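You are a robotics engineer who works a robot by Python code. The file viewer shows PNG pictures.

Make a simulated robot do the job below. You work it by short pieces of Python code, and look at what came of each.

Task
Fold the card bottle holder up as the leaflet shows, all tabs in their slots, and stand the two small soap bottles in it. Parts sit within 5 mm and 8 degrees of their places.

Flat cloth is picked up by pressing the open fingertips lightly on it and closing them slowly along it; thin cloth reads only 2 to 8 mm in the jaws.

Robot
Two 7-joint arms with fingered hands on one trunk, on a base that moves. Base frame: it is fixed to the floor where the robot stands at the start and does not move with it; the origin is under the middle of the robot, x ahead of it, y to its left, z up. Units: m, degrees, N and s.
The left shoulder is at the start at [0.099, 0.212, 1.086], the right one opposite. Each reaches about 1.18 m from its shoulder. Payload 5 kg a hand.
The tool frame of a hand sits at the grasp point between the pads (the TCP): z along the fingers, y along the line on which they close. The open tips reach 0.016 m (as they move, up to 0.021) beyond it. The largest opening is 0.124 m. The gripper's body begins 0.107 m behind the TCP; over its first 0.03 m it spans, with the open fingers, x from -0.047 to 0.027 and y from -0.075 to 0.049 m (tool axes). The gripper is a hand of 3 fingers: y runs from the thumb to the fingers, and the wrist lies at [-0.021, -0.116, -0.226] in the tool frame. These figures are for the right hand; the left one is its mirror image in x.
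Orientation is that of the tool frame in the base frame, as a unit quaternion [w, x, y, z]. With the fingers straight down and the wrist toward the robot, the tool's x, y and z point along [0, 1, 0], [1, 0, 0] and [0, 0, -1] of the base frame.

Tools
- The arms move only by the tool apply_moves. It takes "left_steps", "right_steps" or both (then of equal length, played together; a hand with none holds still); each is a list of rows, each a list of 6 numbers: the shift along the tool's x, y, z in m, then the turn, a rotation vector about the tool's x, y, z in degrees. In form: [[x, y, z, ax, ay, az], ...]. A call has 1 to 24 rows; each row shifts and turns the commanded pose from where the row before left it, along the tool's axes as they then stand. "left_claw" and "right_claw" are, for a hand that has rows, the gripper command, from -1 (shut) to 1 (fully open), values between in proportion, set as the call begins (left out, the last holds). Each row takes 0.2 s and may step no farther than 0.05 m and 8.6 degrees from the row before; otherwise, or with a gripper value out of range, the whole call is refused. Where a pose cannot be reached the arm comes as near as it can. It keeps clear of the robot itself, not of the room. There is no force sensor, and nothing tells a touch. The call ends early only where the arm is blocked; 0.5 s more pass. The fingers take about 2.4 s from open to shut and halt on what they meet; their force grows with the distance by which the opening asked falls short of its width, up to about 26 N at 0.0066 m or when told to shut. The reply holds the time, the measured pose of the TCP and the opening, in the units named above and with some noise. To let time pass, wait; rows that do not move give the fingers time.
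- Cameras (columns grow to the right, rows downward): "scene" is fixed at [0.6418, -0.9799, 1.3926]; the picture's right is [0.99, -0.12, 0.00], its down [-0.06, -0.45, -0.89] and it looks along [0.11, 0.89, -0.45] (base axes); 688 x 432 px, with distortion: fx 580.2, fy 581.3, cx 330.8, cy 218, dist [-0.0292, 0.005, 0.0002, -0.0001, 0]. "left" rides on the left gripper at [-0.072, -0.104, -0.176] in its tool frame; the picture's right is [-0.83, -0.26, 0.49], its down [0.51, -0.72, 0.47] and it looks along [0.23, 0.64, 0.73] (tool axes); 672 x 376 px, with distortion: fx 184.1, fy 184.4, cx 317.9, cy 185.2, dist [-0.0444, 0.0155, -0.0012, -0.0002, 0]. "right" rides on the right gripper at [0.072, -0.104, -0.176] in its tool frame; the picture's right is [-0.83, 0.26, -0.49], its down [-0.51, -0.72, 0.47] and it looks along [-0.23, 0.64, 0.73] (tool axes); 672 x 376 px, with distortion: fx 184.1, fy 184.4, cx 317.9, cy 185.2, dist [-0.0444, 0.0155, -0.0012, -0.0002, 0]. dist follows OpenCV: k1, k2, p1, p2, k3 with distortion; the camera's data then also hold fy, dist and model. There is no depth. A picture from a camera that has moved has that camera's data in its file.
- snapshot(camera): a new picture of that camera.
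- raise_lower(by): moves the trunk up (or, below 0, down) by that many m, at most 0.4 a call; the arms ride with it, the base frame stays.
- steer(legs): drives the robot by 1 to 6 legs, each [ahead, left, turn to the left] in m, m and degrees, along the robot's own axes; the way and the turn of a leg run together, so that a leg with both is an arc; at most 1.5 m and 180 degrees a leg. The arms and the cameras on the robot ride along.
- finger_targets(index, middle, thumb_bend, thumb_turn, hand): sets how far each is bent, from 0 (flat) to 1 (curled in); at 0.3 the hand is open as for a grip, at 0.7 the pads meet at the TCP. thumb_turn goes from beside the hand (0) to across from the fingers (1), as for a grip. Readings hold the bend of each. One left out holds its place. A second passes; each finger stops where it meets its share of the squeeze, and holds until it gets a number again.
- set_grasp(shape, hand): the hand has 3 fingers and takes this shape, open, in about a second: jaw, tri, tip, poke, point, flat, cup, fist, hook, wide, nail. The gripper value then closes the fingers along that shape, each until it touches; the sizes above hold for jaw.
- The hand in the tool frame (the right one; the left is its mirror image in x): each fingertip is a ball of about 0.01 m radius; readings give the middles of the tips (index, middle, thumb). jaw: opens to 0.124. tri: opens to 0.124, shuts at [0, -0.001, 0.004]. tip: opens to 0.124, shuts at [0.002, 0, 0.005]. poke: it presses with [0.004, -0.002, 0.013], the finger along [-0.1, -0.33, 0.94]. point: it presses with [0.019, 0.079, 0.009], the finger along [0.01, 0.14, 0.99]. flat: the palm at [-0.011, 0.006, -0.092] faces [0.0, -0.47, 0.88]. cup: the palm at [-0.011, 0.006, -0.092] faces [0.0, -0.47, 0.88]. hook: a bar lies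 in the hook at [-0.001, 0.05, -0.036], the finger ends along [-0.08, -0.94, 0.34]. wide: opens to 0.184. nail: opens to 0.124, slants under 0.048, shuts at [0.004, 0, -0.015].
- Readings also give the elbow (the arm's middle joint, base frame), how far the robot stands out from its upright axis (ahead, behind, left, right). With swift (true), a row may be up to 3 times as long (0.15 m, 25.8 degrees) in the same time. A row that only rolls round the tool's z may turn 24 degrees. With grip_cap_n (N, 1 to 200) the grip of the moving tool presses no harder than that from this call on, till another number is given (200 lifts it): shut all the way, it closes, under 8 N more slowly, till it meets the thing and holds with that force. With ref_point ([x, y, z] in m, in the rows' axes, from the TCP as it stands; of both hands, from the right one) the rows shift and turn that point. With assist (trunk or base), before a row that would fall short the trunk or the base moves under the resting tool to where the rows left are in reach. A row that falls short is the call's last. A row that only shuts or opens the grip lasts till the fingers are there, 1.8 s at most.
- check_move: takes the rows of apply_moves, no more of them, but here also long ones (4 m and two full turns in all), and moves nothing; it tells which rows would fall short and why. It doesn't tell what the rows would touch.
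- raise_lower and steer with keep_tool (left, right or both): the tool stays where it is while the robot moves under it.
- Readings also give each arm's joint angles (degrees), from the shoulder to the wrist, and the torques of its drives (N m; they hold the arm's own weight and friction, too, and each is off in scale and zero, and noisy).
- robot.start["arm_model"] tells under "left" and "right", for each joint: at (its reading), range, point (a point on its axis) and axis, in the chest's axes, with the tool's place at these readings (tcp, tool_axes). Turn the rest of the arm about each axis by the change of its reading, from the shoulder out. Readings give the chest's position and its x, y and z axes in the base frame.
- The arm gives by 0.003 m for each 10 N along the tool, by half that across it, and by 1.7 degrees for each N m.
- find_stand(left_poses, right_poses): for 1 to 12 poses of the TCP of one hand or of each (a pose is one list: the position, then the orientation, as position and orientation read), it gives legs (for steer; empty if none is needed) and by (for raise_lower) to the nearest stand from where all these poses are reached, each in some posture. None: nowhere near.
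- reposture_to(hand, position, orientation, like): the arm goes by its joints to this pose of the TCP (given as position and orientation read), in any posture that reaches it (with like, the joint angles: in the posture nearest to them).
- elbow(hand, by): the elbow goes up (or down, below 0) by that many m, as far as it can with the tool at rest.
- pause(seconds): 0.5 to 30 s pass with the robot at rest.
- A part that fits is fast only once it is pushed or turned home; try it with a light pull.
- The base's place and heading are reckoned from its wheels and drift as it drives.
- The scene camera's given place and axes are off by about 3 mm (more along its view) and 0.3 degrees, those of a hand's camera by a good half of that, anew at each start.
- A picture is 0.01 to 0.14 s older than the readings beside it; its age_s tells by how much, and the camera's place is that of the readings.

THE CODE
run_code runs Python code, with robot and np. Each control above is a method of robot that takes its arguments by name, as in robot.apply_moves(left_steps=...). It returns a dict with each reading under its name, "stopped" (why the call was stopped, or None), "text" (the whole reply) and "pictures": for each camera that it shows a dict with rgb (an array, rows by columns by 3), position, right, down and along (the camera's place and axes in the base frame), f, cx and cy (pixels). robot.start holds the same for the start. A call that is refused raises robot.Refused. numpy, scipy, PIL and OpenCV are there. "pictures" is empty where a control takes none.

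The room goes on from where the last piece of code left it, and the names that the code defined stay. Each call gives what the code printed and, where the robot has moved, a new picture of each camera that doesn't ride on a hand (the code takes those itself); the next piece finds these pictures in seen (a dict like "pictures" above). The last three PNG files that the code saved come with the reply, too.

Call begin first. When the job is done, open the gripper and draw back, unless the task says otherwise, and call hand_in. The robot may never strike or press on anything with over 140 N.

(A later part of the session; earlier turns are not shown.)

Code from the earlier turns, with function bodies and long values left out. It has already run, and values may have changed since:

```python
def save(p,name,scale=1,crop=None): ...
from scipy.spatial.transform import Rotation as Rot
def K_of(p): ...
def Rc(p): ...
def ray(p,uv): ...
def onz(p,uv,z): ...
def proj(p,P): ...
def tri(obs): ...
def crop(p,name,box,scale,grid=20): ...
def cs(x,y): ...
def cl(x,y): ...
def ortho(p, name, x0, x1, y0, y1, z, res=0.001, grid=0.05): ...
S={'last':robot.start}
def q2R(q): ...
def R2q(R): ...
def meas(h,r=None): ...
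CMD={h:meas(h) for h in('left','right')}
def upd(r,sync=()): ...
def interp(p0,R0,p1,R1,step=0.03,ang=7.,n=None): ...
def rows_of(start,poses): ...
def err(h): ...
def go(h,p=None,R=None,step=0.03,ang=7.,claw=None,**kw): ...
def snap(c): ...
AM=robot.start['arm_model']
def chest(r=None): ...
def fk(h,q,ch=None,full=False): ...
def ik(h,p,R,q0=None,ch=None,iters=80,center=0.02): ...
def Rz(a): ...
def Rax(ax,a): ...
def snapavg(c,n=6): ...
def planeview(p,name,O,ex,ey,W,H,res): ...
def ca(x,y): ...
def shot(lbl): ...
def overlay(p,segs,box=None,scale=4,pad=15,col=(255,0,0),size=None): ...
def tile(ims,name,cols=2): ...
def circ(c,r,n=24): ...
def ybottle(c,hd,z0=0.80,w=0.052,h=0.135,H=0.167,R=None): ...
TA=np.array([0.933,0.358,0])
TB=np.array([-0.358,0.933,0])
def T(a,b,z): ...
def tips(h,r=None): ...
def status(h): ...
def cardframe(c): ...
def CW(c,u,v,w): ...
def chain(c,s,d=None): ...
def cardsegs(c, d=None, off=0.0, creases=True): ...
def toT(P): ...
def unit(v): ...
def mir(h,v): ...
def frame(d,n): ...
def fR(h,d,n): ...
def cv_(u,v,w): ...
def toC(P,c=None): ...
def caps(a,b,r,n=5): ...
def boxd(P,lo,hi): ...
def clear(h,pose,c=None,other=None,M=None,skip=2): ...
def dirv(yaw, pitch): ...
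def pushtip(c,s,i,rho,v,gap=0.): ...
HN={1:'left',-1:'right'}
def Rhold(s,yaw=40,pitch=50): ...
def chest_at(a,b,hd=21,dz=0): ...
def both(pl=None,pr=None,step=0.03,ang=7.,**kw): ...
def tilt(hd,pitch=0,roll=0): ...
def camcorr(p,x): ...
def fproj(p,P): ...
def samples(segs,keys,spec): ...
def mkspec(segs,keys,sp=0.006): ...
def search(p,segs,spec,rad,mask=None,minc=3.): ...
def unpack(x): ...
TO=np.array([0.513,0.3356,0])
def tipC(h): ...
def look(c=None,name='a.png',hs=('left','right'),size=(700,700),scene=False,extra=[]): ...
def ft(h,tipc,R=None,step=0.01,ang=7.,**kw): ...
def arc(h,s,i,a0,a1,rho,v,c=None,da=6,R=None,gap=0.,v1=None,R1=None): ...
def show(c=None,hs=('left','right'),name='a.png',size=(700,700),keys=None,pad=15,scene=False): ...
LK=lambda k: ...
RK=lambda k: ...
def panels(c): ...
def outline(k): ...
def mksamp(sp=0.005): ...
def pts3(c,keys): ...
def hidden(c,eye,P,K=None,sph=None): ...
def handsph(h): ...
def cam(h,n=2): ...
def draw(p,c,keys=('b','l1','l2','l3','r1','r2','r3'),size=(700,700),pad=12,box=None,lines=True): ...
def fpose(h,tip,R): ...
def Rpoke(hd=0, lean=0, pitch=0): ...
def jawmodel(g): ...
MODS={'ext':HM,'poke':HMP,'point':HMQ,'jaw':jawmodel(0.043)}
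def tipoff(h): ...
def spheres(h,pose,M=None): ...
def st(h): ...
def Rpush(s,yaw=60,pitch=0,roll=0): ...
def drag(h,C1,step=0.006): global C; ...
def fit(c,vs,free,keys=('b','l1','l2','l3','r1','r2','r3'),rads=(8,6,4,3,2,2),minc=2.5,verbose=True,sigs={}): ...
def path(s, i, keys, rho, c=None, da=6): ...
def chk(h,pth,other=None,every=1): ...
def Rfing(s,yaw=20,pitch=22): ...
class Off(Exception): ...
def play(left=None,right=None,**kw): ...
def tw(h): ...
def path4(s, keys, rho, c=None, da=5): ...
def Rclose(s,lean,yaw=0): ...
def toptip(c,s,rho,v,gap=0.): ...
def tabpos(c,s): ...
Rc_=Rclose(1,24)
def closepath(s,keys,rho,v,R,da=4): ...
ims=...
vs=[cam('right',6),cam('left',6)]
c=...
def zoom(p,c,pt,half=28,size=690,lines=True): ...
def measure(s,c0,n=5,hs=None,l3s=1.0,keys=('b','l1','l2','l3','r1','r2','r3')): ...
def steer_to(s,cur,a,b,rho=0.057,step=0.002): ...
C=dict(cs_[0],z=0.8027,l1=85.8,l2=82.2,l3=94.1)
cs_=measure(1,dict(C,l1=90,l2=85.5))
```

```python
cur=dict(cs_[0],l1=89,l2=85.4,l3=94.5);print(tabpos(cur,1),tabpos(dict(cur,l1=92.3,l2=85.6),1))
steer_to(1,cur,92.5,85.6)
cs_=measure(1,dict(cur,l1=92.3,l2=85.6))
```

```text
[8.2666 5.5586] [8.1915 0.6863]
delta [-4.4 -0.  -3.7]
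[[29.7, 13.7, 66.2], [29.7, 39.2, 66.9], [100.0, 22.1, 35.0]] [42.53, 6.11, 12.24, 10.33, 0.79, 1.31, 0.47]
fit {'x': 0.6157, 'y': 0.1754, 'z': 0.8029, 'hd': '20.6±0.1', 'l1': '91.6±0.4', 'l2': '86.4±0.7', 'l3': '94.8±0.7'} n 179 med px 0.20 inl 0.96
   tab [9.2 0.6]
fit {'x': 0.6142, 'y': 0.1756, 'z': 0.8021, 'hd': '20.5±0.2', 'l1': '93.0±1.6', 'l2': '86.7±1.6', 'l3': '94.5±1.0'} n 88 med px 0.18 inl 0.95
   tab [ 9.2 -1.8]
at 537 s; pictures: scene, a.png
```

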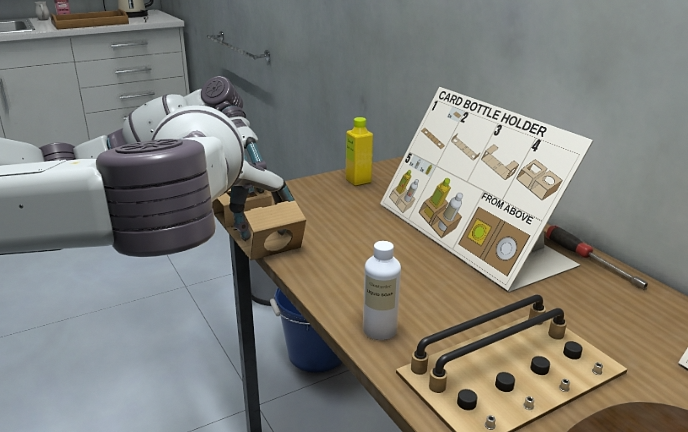

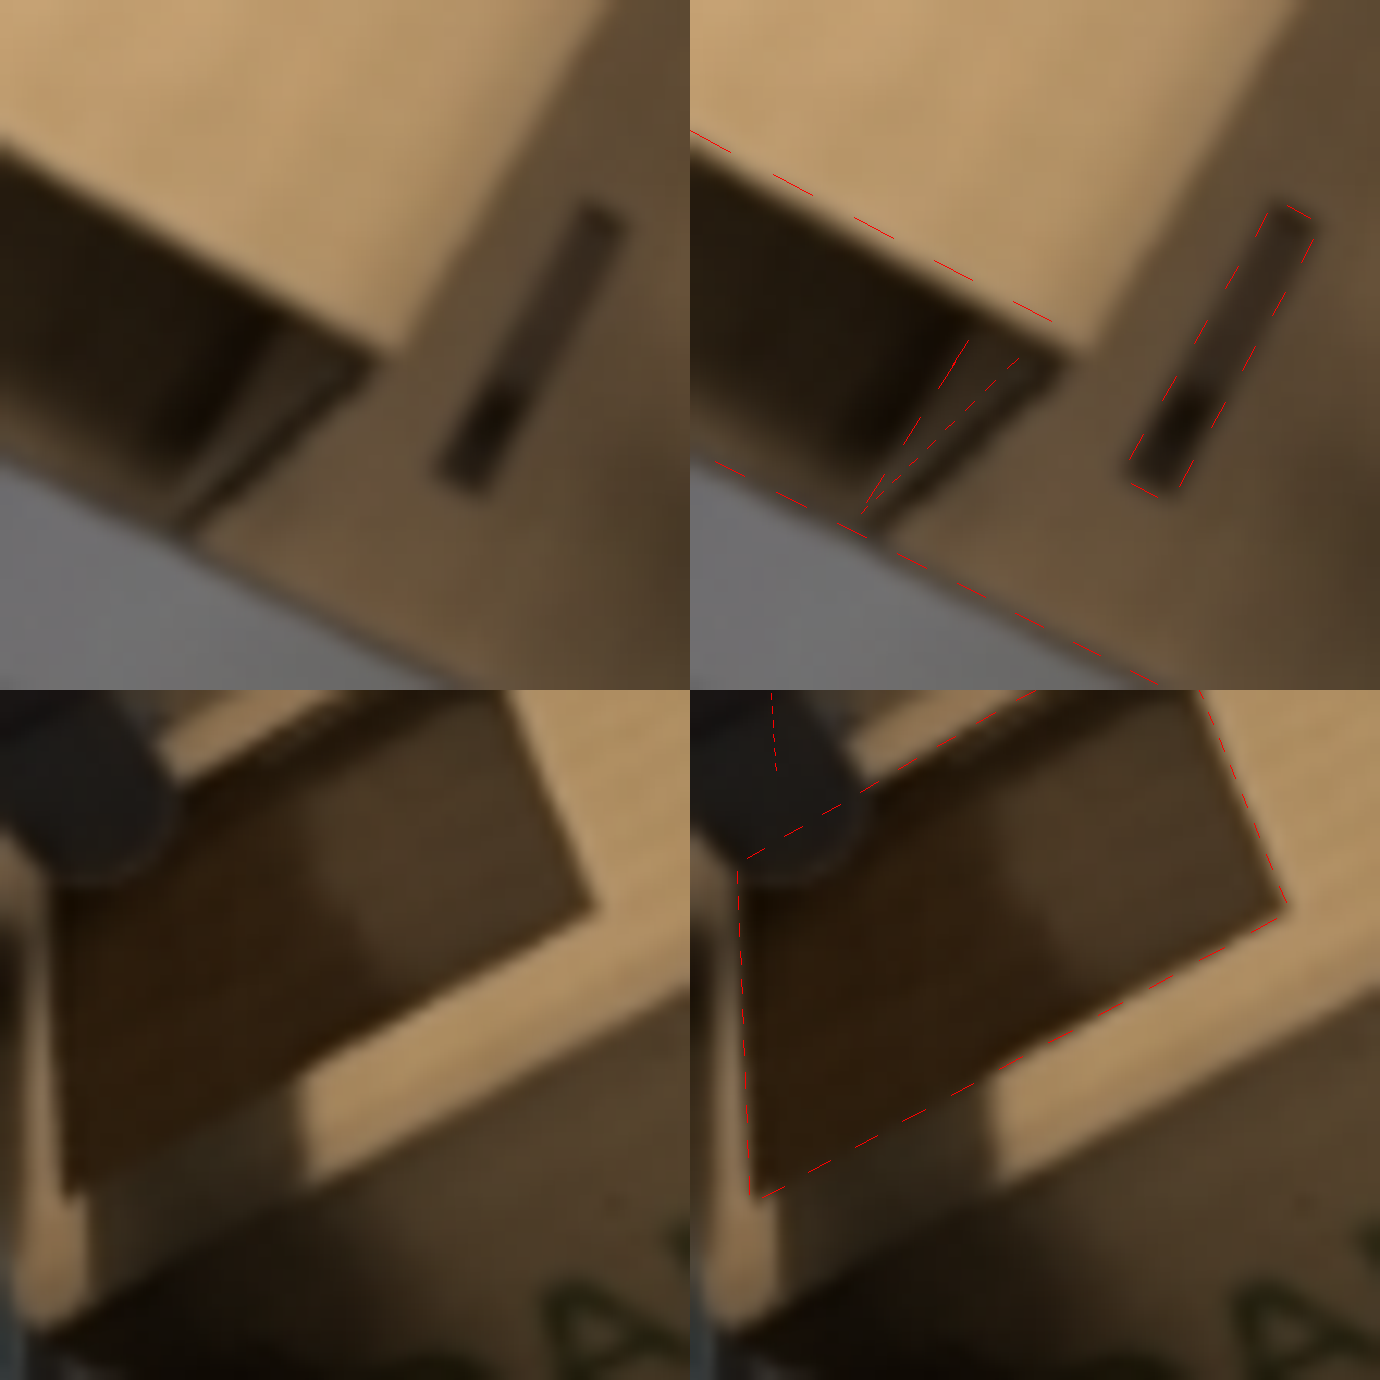

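```python
go('left',CMD['left'][0]+cv_(-0.0018,0,-0.0005),step=0.001)
go('left',CMD['left'][0]+cv_(-0.0005,0,-0.002),step=0.001);print((toC(tips('left'))*1000).round(1).tolist(),S['last']['left_joint torques'])
cs_=measure(1,dict(cs_[0],l1=93.5,l2=86.3))
```

```text
[[26.8, 14.6, 65.1], [26.3, 39.6, 66.5], [97.2, 23.4, 35.2]] [43.4, 5.7, 11.45, 10.92, 0.79, 1.12, 0.5]
fit {'x': 0.6142, 'y': 0.1751, 'z': 0.8027, 'hd': '20.7±0.1', 'l1': '92.2±0.4', 'l2': '86.5±0.7', 'l3': '94.9±0.7'} n 195 med px 0.19 inl 0.93
   tab [ 9.4 -0.4]
fit {'x': 0.6148, 'y': 0.1751, 'z': 0.8029, 'hd': '20.5±0.2', 'l1': '93.3±1.6', 'l2': '86.7±1.7', 'l3': '94.8±1.0'} n 88 med px 0.13 inl 0.92
   tab [ 9.6 -2.2]
at 539 s; pictures: scene, a.png
```

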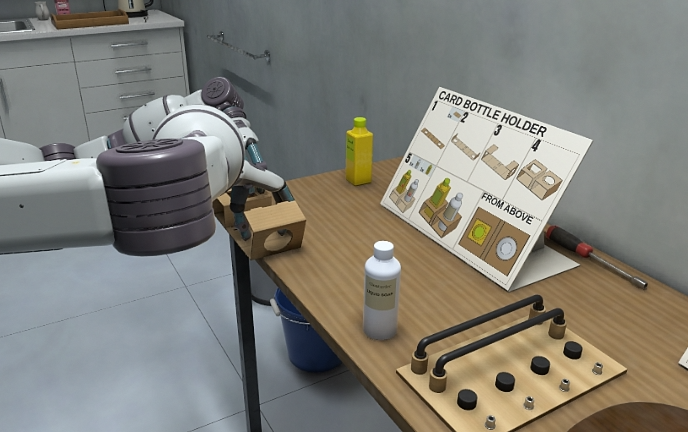

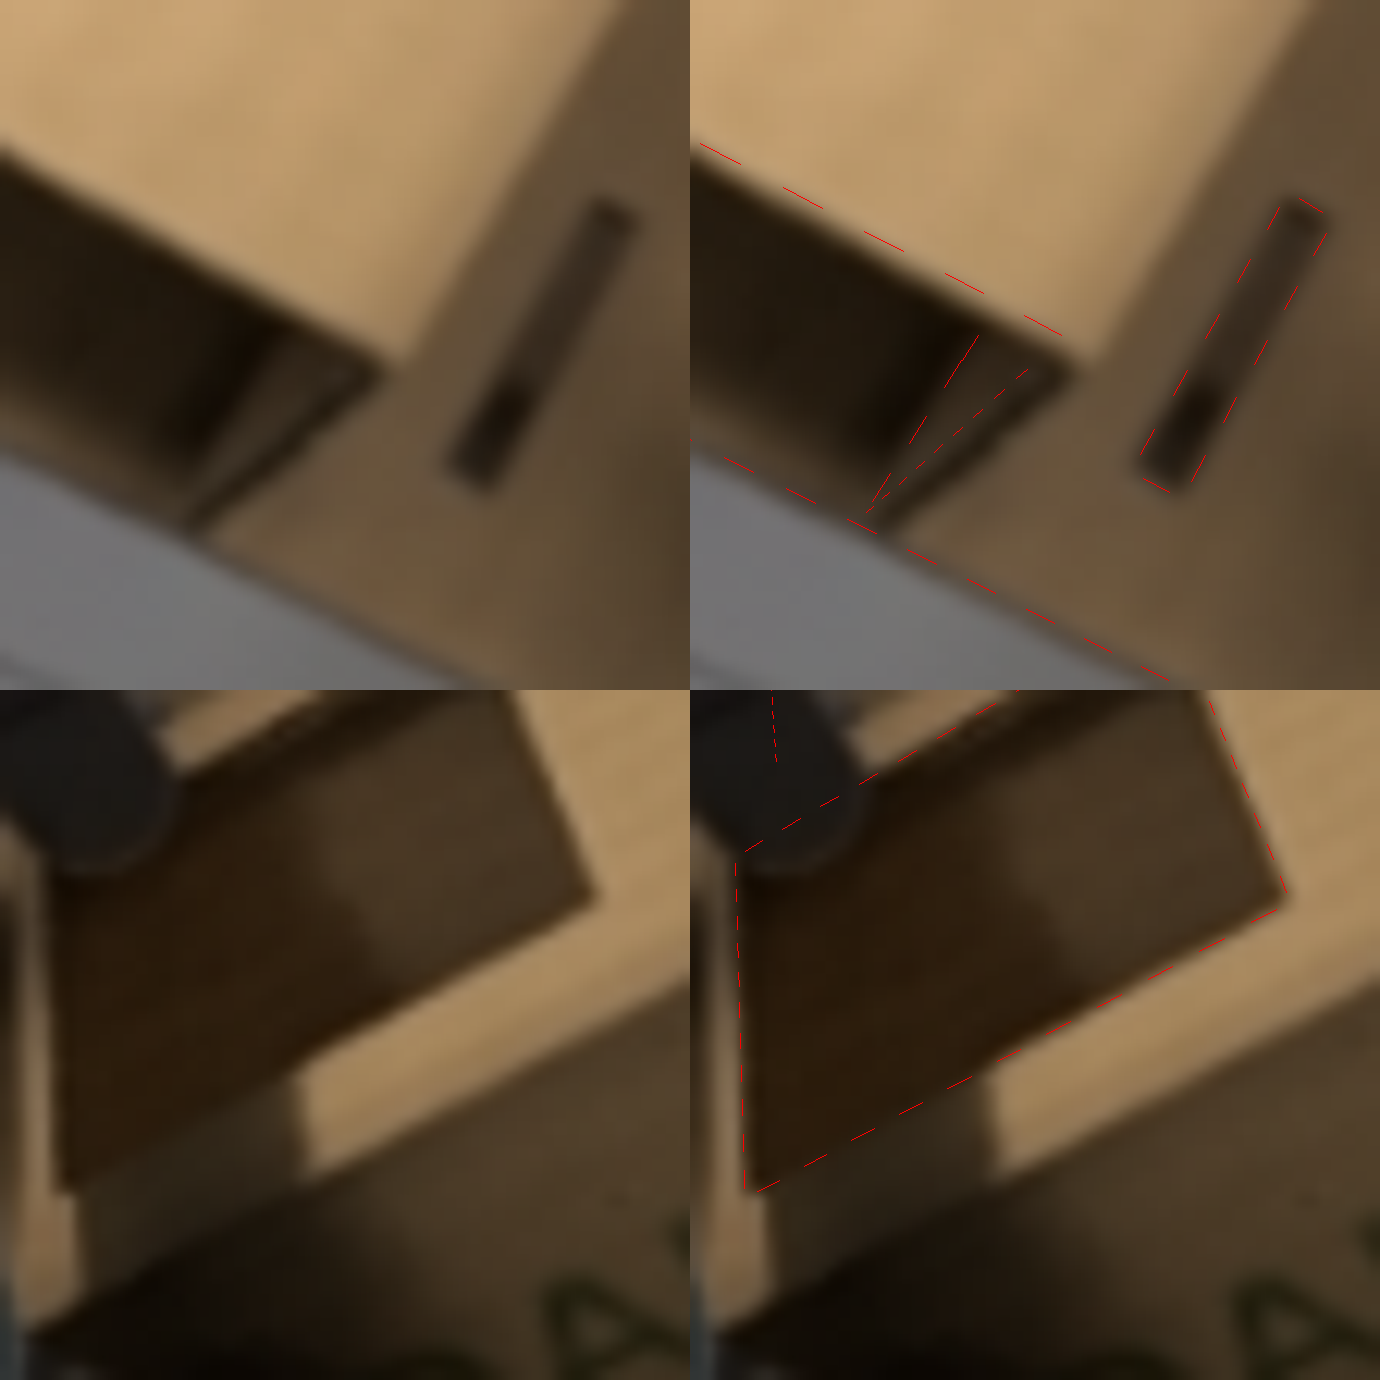

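```python
go('left',CMD['left'][0]+cv_(0,0,0.0028),step=0.001)
go('left',CMD['left'][0]+cv_(-0.002,0,0),step=0.001);print((toC(tips('left'))*1000).round(1).tolist(),S['last']['left_joint torques'])
cs_=measure(1,dict(cs_[0],l1=93,l2=84.5))
```

```text
[[26.8, 14.7, 67.4], [26.7, 40.2, 66.7], [98.5, 23.7, 37.0]] [43.08, 5.11, 11.68, 9.67, 1.23, 1.3, 0.29]
fit {'x': 0.6145, 'y': 0.1738, 'z': 0.8027, 'hd': '20.5±0.1', 'l1': '92.4±0.4', 'l2': '86.0±0.7', 'l3': '95.3±0.7'} n 186 med px 0.18 inl 0.96
   tab [9.3 0.1]
fit {'x': 0.6137, 'y': 0.1753, 'z': 0.803, 'hd': '20.6±0.2', 'l1': '91.9±1.6', 'l2': '86.2±1.6', 'l3': '94.9±1.0'} n 92 med px 0.08 inl 0.93
   tab [9.1 0.4]
at 541 s; pictures: scene, a.png
```

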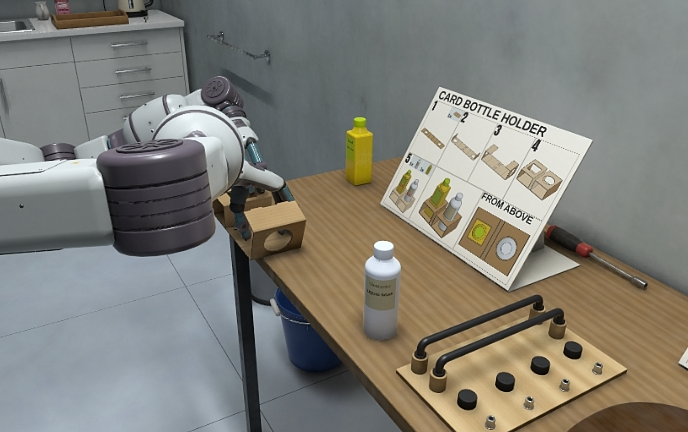

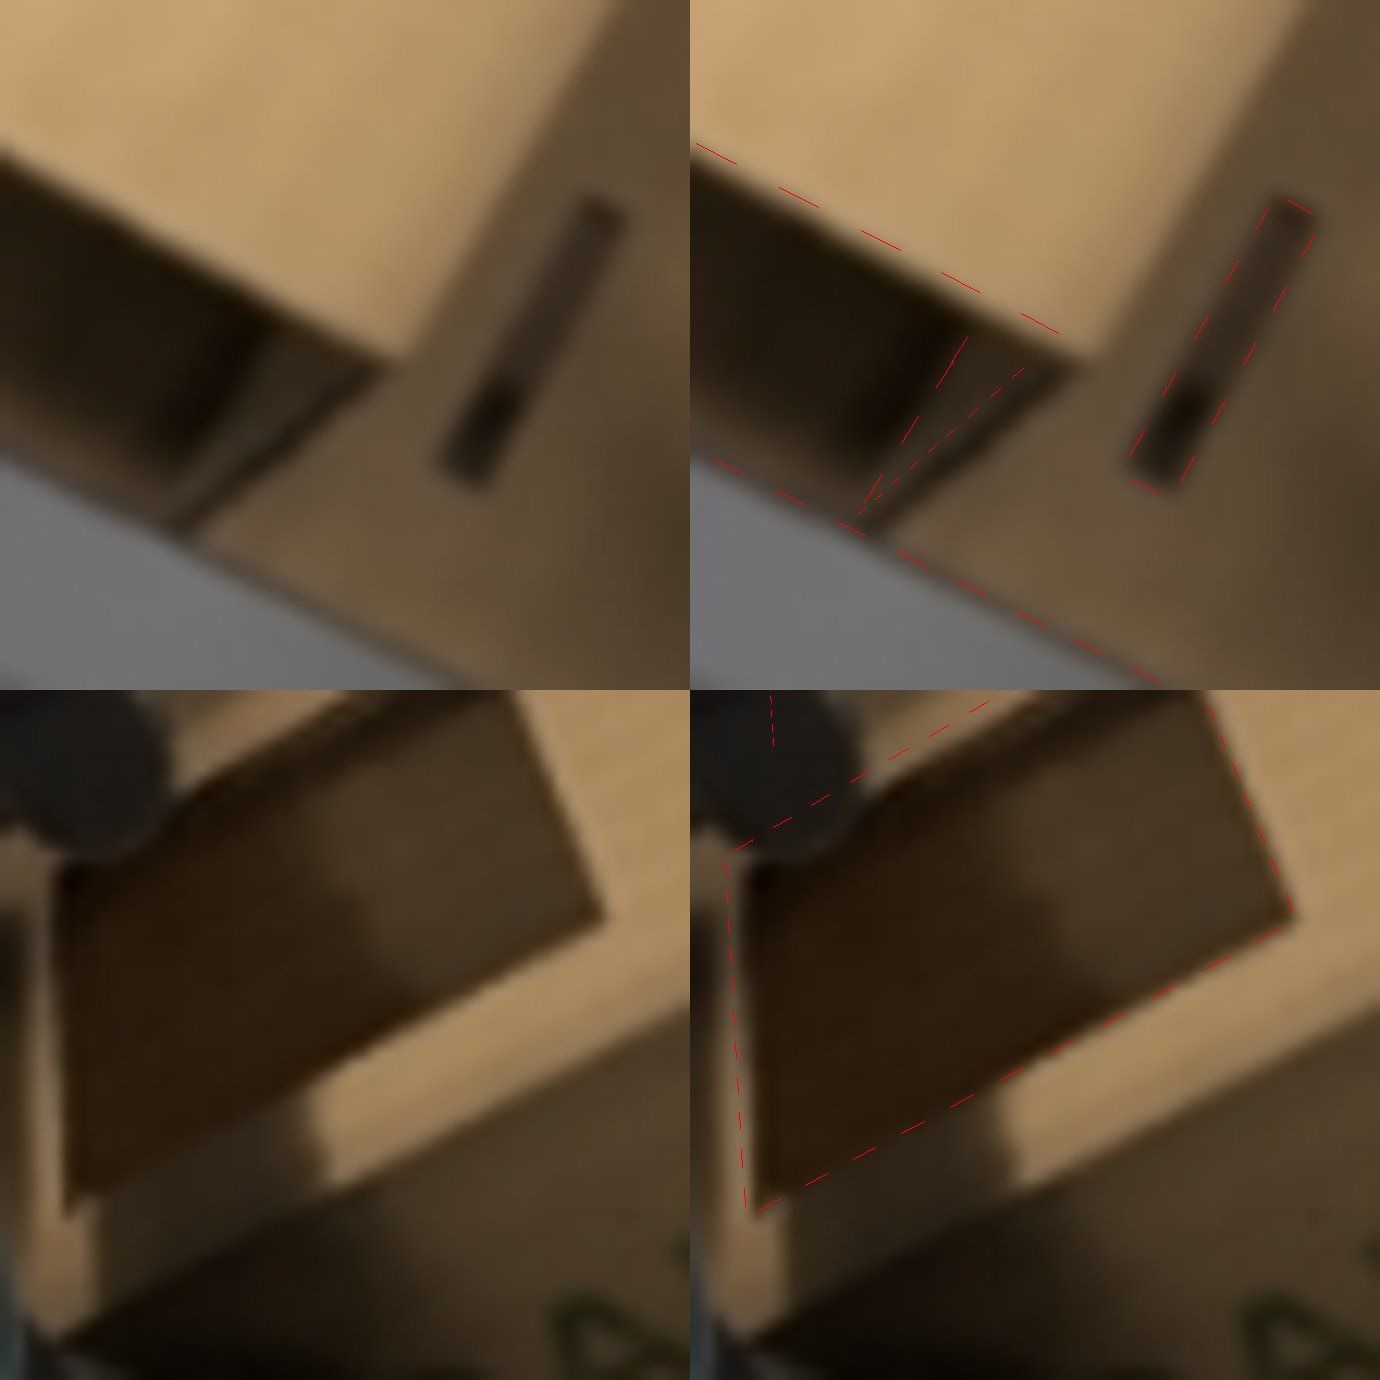

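```python
go('left',CMD['left'][0]+cv_(-0.003,0,0.003),step=0.002);print((toC(tips('left'))*1000).round(1).tolist(),S['last']['left_joint torques']);st('left')
cs_=measure(1,dict(cs_[0],l1=94,l2=82.5))
```

```text
[[25.2, 15.2, 69.5], [25.1, 40.7, 68.7], [97.2, 23.5, 37.2]] [45.51, 5.22, 12.53, 10.26, 1.19, 1.91, 0.41]
left ref [25.2 40.7 70.1] cmd [23.7 42.1 72.3] rot 0.3 tips [[25.2, 15.2, 69.5]] tq [45.51, 5.22, 12.53, 10.26, 1.19, 1.91, 0.41]
fit {'x': 0.6145, 'y': 0.1756, 'z': 0.8025, 'hd': '20.5±0.1', 'l1': '92.7±0.4', 'l2': '85.8±0.7', 'l3': '95.3±0.8'} n 199 med px 0.21 inl 0.93
   tab [ 9.2 -0.2]
fit {'x': 0.6144, 'y': 0.174, 'z': 0.8027, 'hd': '20.5±0.2', 'l1': '93.0±1.6', 'l2': '85.1±1.7', 'l3': '95.3±1.0'} n 90 med px 0.05 inl 0.92
   tab [8.4 0.5]
at 542 s; pictures: scene, a.png
```

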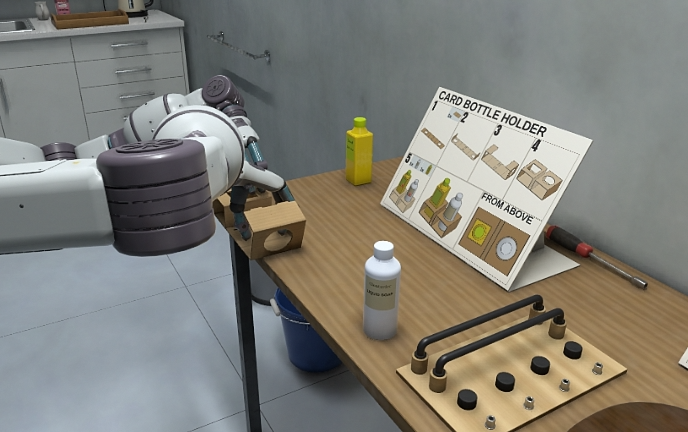

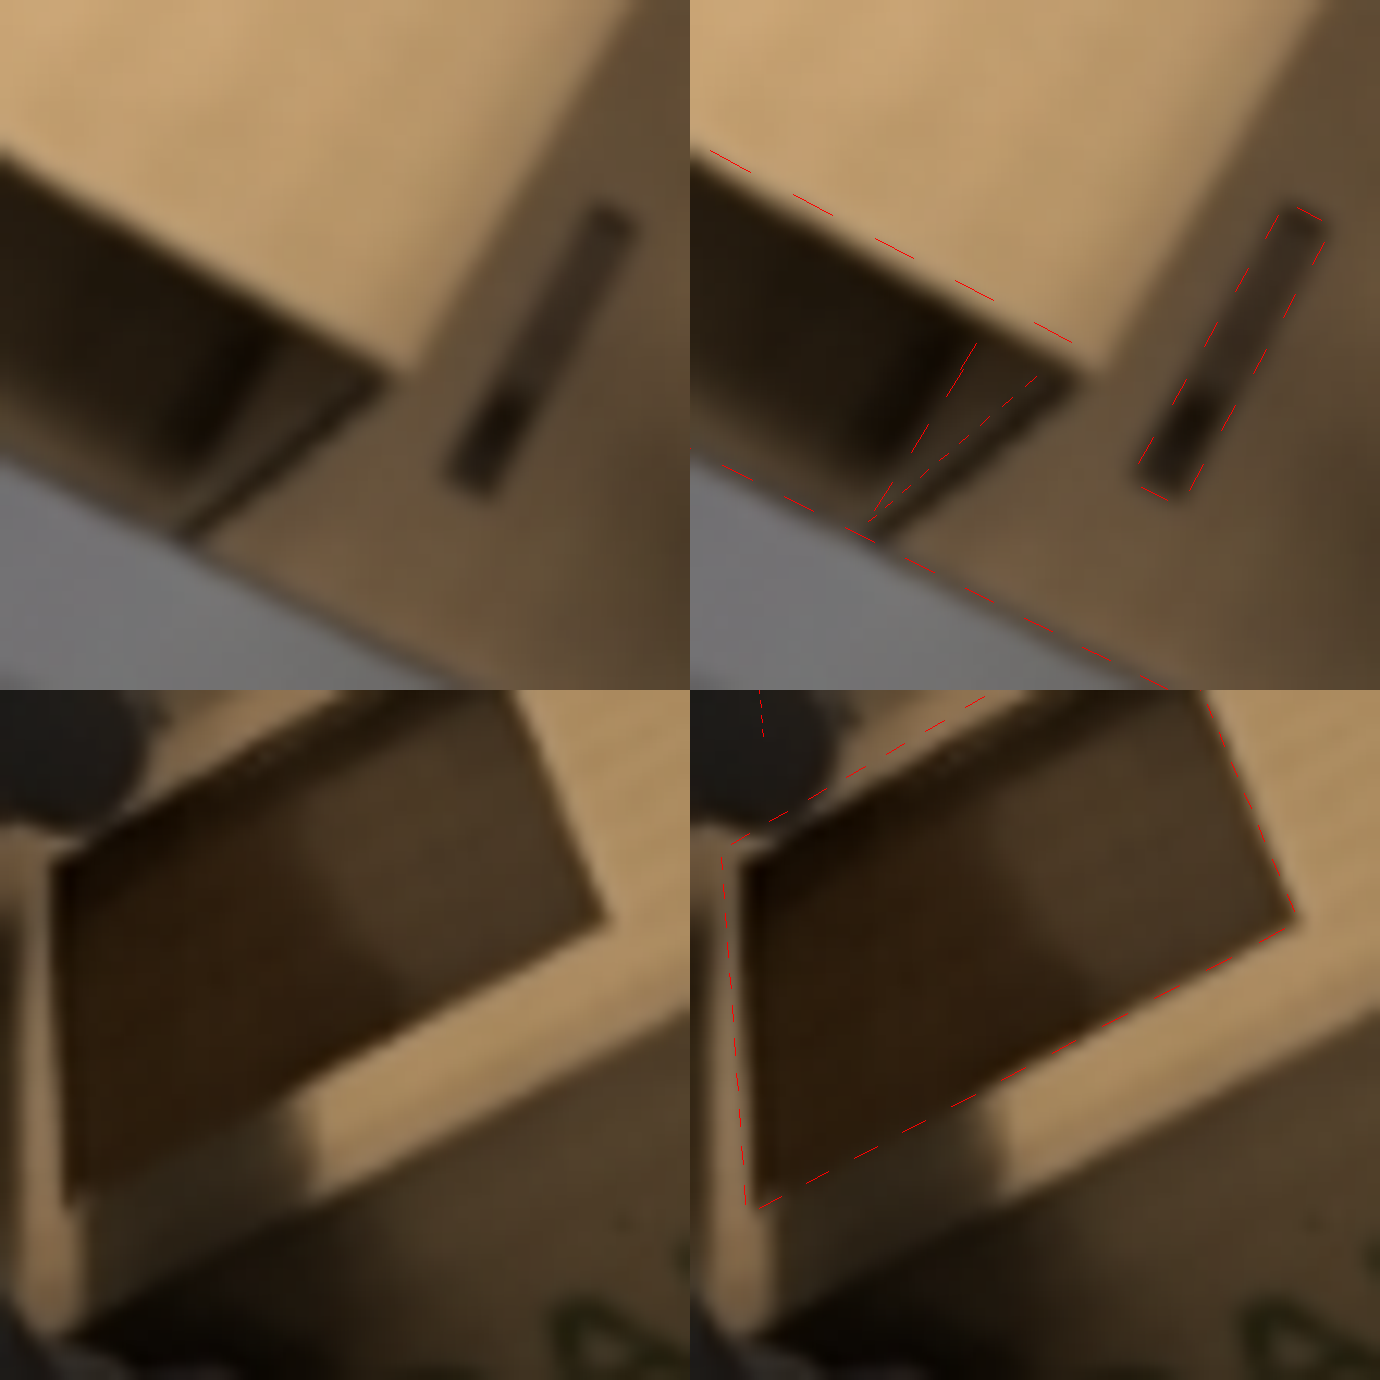

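```python
go('left',CMD['left'][0]+cv_(0.005,0,0),step=0.002);st('left')
go('left',claw=0.05);upd(robot.pause(seconds=0.5))
print((toC(tips('left'))*1000).round(1).tolist())
for i in range(4):
    go('left',CMD['left'][0]+cv_(0,0,-0.0035),step=0.002);print((toC(tips('left'))*1000).round(1).tolist(),S['last']['left_joint torques'])
    if S['last']['left_joint torques'][0]<36:break
cs_=measure(1,dict(cs_[0],l1=93,l2=86.3))
```

```text
left ref [28.7 40.3 70. ] cmd [28.7 42.1 72.3] rot 0.4 tips [[28.7, 14.8, 69.3]] tq [44.42, 4.77, 11.81, 10.91, 1.15, 1.59, 0.5]
[[24.6, 15.5, 71.2], [24.3, 39.2, 70.6], [103.3, 25.1, 36.8]]
[[23.6, 16.4, 69.2], [23.4, 40.1, 68.6], [102.4, 26.0, 34.8]] [44.06, 6.43, 11.76, 10.54, 0.95, 1.36, 0.35]
[[24.8, 15.9, 66.4], [24.5, 39.6, 65.8], [103.5, 25.6, 32.0]] [42.71, 5.94, 11.58, 9.79, 0.98, 1.21, 0.43]
[[24.6, 17.0, 65.0], [23.5, 39.9, 65.4], [103.1, 26.7, 30.1]] [38.79, 5.89, 10.53, 8.94, 0.28, 1.01, 0.22]
[[25.5, 15.4, 63.3], [23.3, 39.5, 65.1], [103.6, 25.3, 27.7]] [35.89, 6.95, 8.56, 9.09, -0.45, 0.33, 0.35]
fit {'x': 0.6138, 'y': 0.1741, 'z': 0.8021, 'hd': '20.4±0.1', 'l1': '93.1±0.4', 'l2': '85.9±0.7', 'l3': '95.3±0.7'} n 197 med px 0.23 inl 0.93
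   tab [ 9.2 -0.7]
fit {'x': 0.6144, 'y': 0.1757, 'z': 0.803, 'hd': '20.2±0.2', 'l1': '92.3±1.7', 'l2': '86.1±1.7', 'l3': '95.3±1.0'} n 87 med px 0.13 inl 1.00
   tab [ 9.4 -0. ]
at 548 s; pictures: scene, a.png
```

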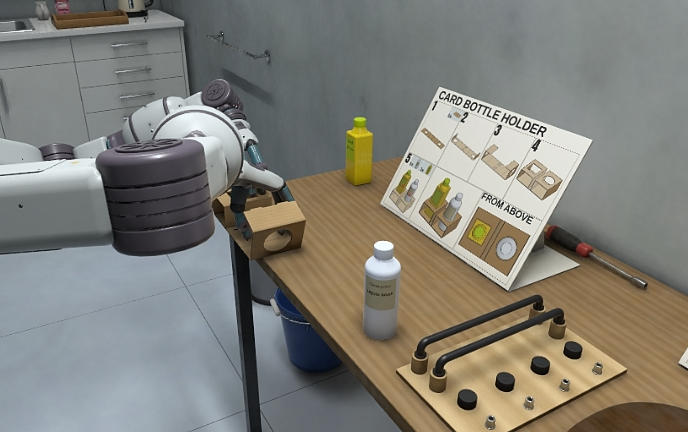

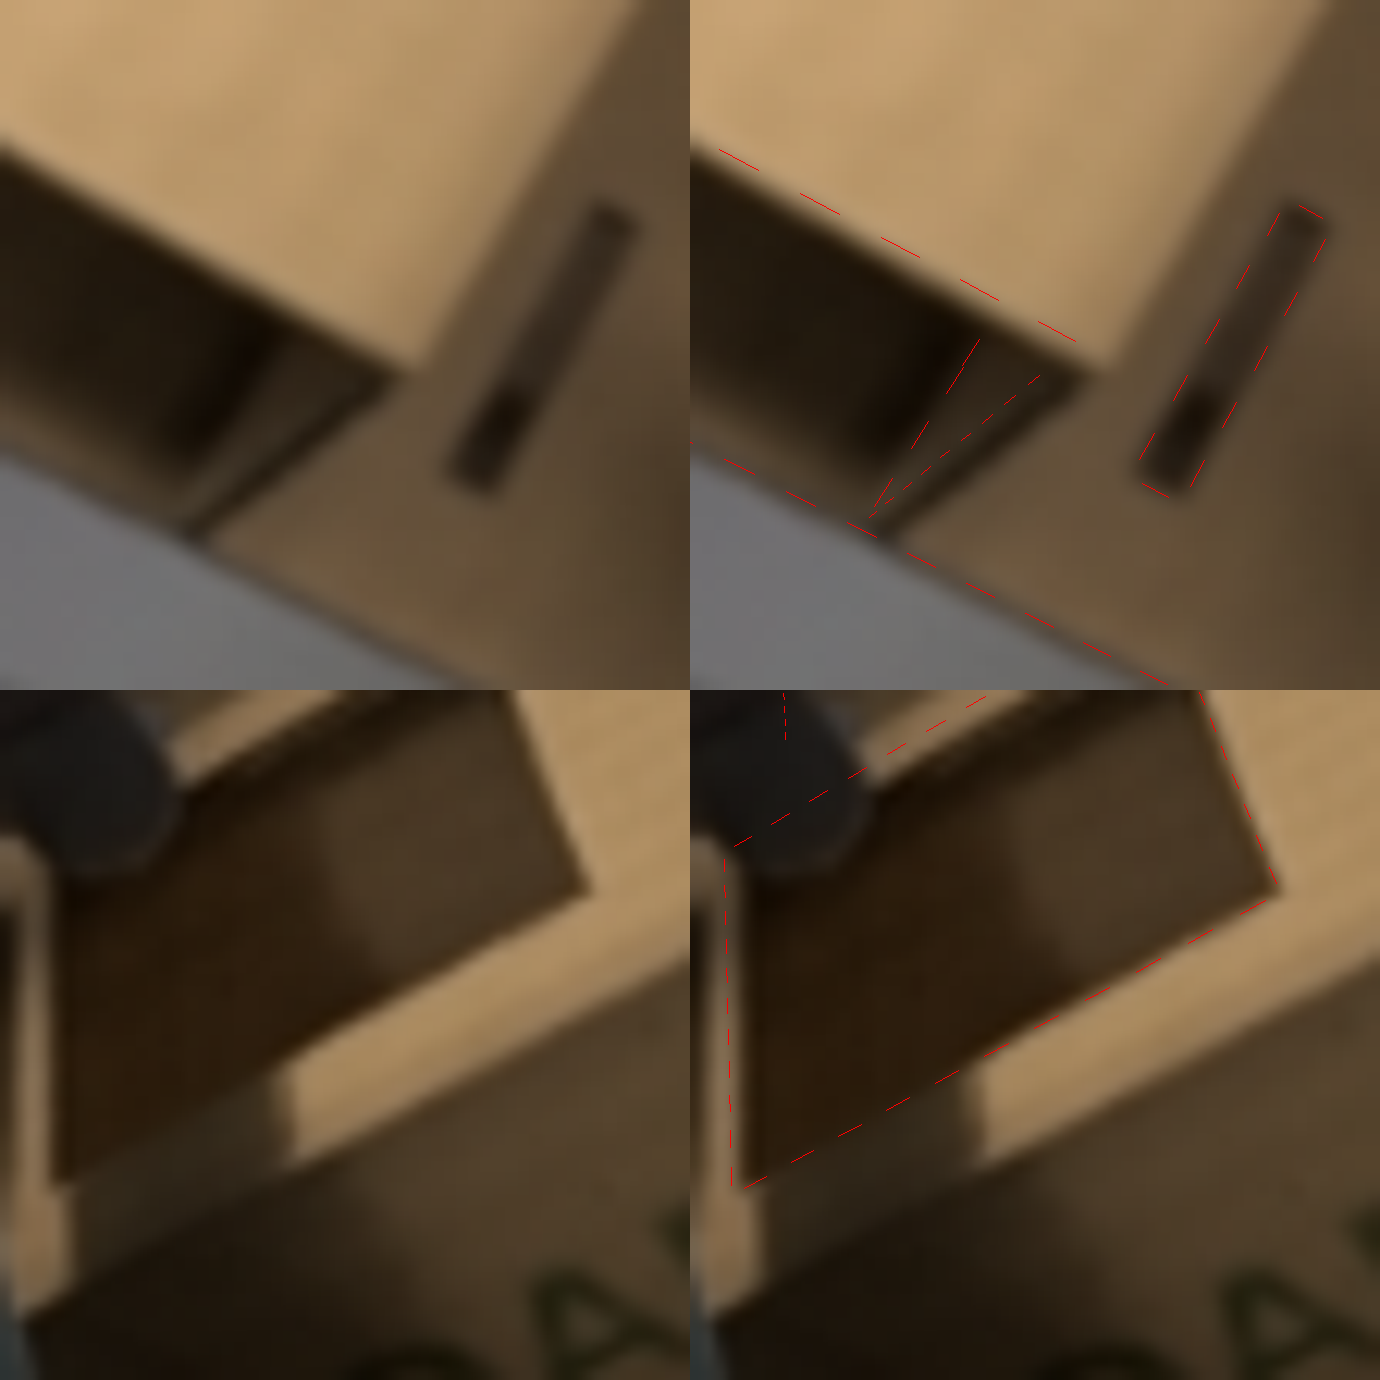

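```python
go('left',CMD['left'][0]+cv_(0.002,0,0.012),step=0.003)
go('left',CMD['left'][0]+cv_(0.02,0,0.04),step=0.015)
upd(robot.pause(seconds=2))
cs_=measure(1,dict(cs_[0]),l3s=3)
tile([draw(p,c,keys=('b','l1','l2','l3')) for p,c in zip(S['vs'],cs_)],'b.png')
```

```text
fit {'x': 0.6139, 'y': 0.174, 'z': 0.802, 'hd': '20.4±0.1', 'l1': '92.9±0.4', 'l2': '86.5±0.6', 'l3': '94.9±0.9'} n 228 med px 0.20 inl 0.94
   tab [ 9.4 -1.2]
fit {'x': 0.6153, 'y': 0.1749, 'z': 0.8021, 'hd': '20.6±0.2', 'l1': '93.1±1.6', 'l2': '87.9±1.7', 'l3': '95.3±3.0'} n 106 med px 0.06 inl 0.92
   tab [11.1 -3.3]
at 552 s; pictures: scene, a.png, b.png
```

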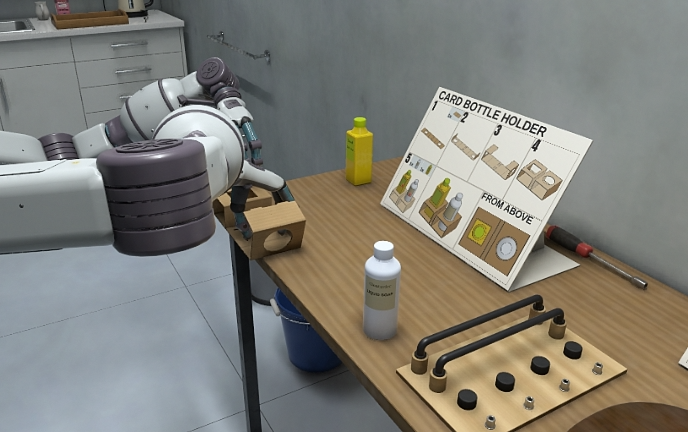

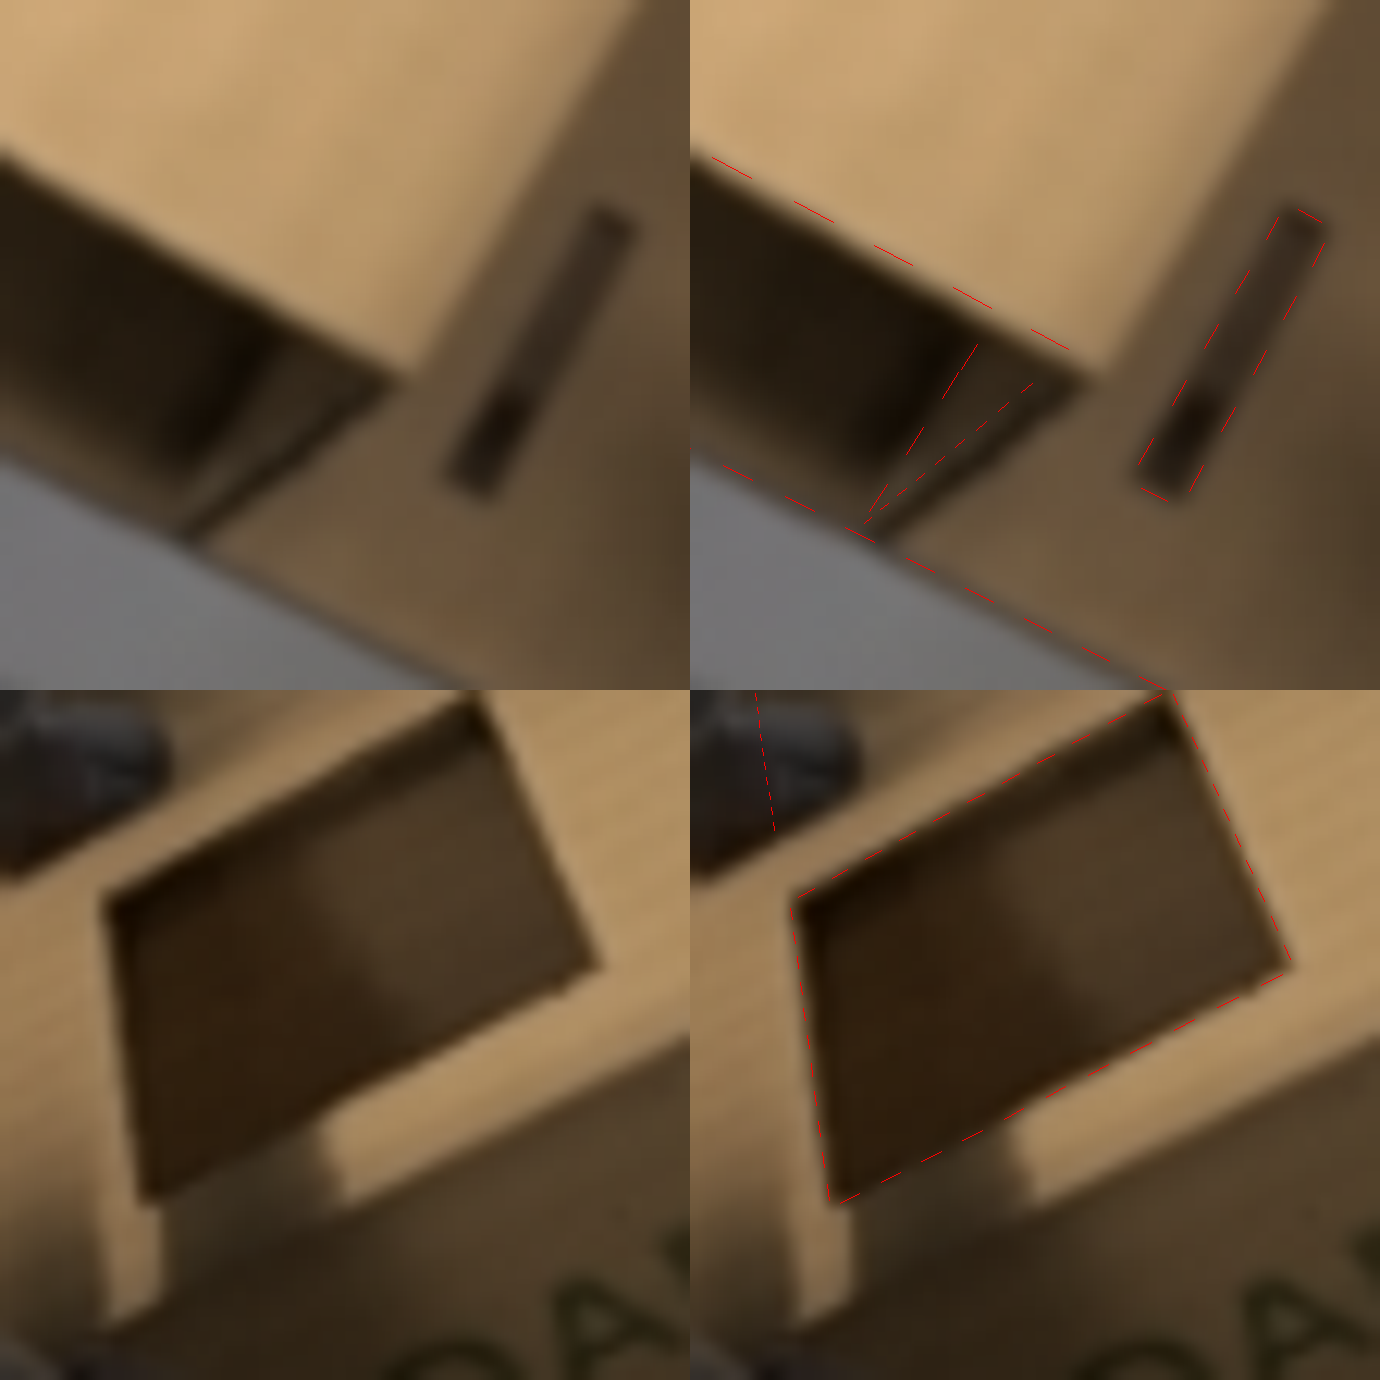

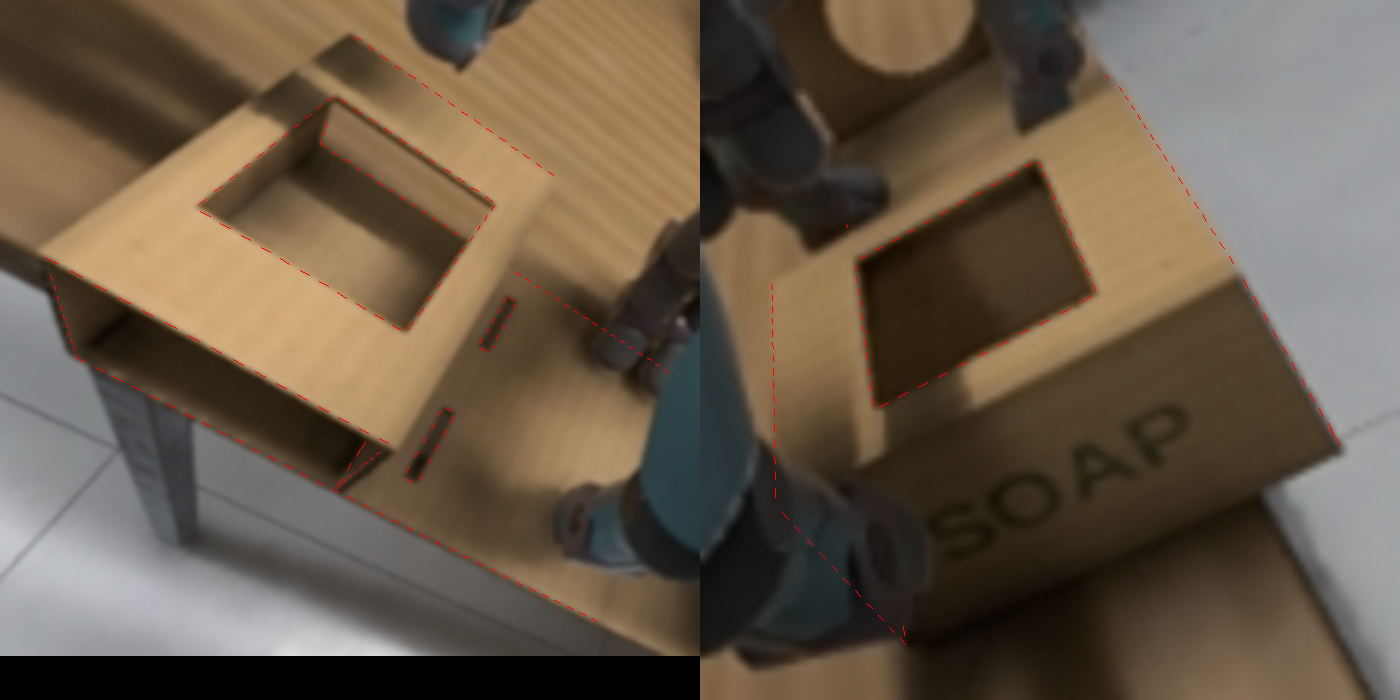

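```python
C=dict(cs_[0],x=0.6142,y=0.1748,z=0.8027,hd=20.5,l1=93,l2=86.3,l3=94.8)
ft('right',(-0.056,0.004,0.05),step=0.012);ft('right',(-0.05,0.0,0.15),step=0.025)
go('left',CMD['left'][0]+cv_(0.16,-0.03,0.06),step=0.03)
CAMT={}
for h in('left','right'):
    p=snapavg(h,4);pp,RR=meas(h);CAMT[h]=(RR.T@(p['position']-pp),RR.T@Rc(p))
    print(CAMT[h][0])
def planview(h,eye,tgt,n=400,M=None,minc=15,seed=0,jit=0.015):
    rng=np.random.default_rng(seed);best=[];o=HN[-1 if h=='left' else 1];q0=np.array(S['last'][h+'_joint angles']);rg=np.array(AM[h]['range'])
    for i in range(n):
        e=CW(C,*(np.array(eye)+rng.normal(0,jit,3)));d=unit(CW(C,*tgt)-e)
        x_=rng.uniform(0.55,1.25)*(1 if h=='left' else -1);y_=rng.uniform(-0.5,0.6);dc=unit([x_,y_,1])
        A=frame(d,rng.normal(size=3))@frame(dc,[0,1,0]).T;R=A@CAMT[h][1].T;p=e-R@CAMT[h][0]
        ang=np.degrees(Rot.from_matrix(R.T@CMD[h][1]).magnitude())
        if ang>110:continue
        cl=clear(h,(p,R),C,CMD[o],M=M,skip=0)
        if min(cl.values())<minc:continue
        q,e1,e2=ik(h,p,R,iters=50)
        if e1>1e-3:continue
        mg=np.minimum(q-rg[:,0],rg[:,1]-q).min()
        if mg<6:continue
        w=fk(h,q,full=True)[2];fa=np.linspace(w[3],w[5],8);Q=np.stack([(fa-TO)@TA,(fa-TO)@TB,fa[:,2]],1)
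        if boxd(Q,[0,-2,0.7],[0.62,0,0.87]).min()<0.10 or boxd(Q,[0.06,-0.67,0.8],[0.115,-0.61,0.99]).min()<0.11:continue
        best.append((ang+np.linalg.norm(toC(e)-eye)*2000,p,R,q,cl,toC(e)))
    best.sort(key=lambda x:x[0]);return best
MODS['jaw']=jawmodel(0.036)
b=planview('right',(-0.05,-0.115,0.06),(0.008,-0.01,0.005),n=1500)
for x_ in b[:4]:print(round(x_[0]),x_[3].round(),x_[4],x_[5],toC(x_[1]))
```

```text
[-0.0726 -0.1051 -0.1764]
[ 0.0722 -0.1041 -0.176 ]
84 [108.  39. -96. 114.  44. -69. 144.] {'table': 30.0, 'tiptable': 116.7, 'white': 303.4, 'card': 36.6, 'hand': 257.0} [-0.051  -0.1101  0.0675] [-0.042  -0.0851 -0.1477]
87 [101.  39. -90. 114.  38. -67. 153.] {'table': 48.3, 'tiptable': 122.1, 'white': 327.8, 'card': 54.1, 'hand': 265.4} [-0.055  -0.1173  0.0605] [-0.0149 -0.0869 -0.1505]
94 [ 85.  35. -73. 113.  28. -68. 153.] {'table': 42.0, 'tiptable': 106.6, 'white': 344.5, 'card': 49.2, 'hand': 262.3} [-0.0528 -0.1164  0.0629] [ 0.0134 -0.0642 -0.1369]
94 [ 129.   36. -113.  111.  -26.  -64.   71.] {'table': 70.6, 'tiptable': 136.7, 'white': 302.1, 'card': 19.9, 'hand': 179.2} [-0.0547 -0.1108  0.0627] [-0.0572  0.0955  0.1296]
at 558 s; pictures: scene
```

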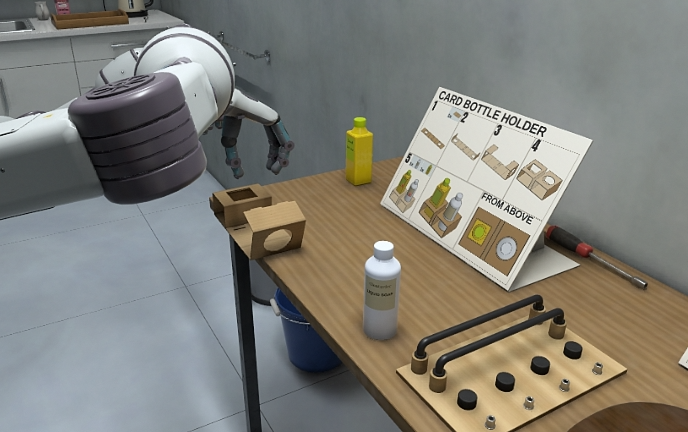

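```python
def safego(h,p,R,minc=12,step=0.03,ang=7.,M=None,**kw):
    o=HN[-1 if h=='left' else 1];ps_=interp(*CMD[h],np.array(p),R,step,ang);fine=interp(*CMD[h],np.array(p),R,0.01,3)
    cl=[clear(h,x,C,CMD[o],M=M,skip=0) for x in fine];m={k:min(c[k] for c in cl) for k in cl[0]}
    if min(m.values())<minc: print('too close',m);raise Off()
    return play(**{h:ps_},**kw)
_,pv,Rv,_,_,_=b[1]
safego('right',pv+cv_(0,-0.04,0.30),Rv)
safego('right',pv+cv_(0,-0.04,0.0),Rv)
safego('right',pv,Rv,step=0.015);upd(robot.pause(seconds=0.5))
p=cam('right',8);c=fit(C,[p],['x','y','z','hd','l1','l2','l3'],rads=(8,6,4,3,2,2),sigs={'x':0.002,'y':0.002,'hd':0.5,'l1':3,'l2':3,'l3':3});print(tabpos(c,1))
tile([draw(p,c,keys=('b','l1','l2','l3'),lines=l_) for l_ in(0,1)]+[zoom(p,c,(0.008,-0.015,0.003),45,lines=l_) for l_ in(0,1)],'a.png')
```

```text
fit {'x': 0.614, 'y': 0.1747, 'z': 0.803, 'hd': '20.3±0.1', 'l1': '94.1±0.9', 'l2': '86.4±0.7', 'l3': '94.6±1.1'} n 116 med px 0.23 inl 0.93
[ 9.1187 -2.9281]
at 564 s; pictures: scene, a.png
```

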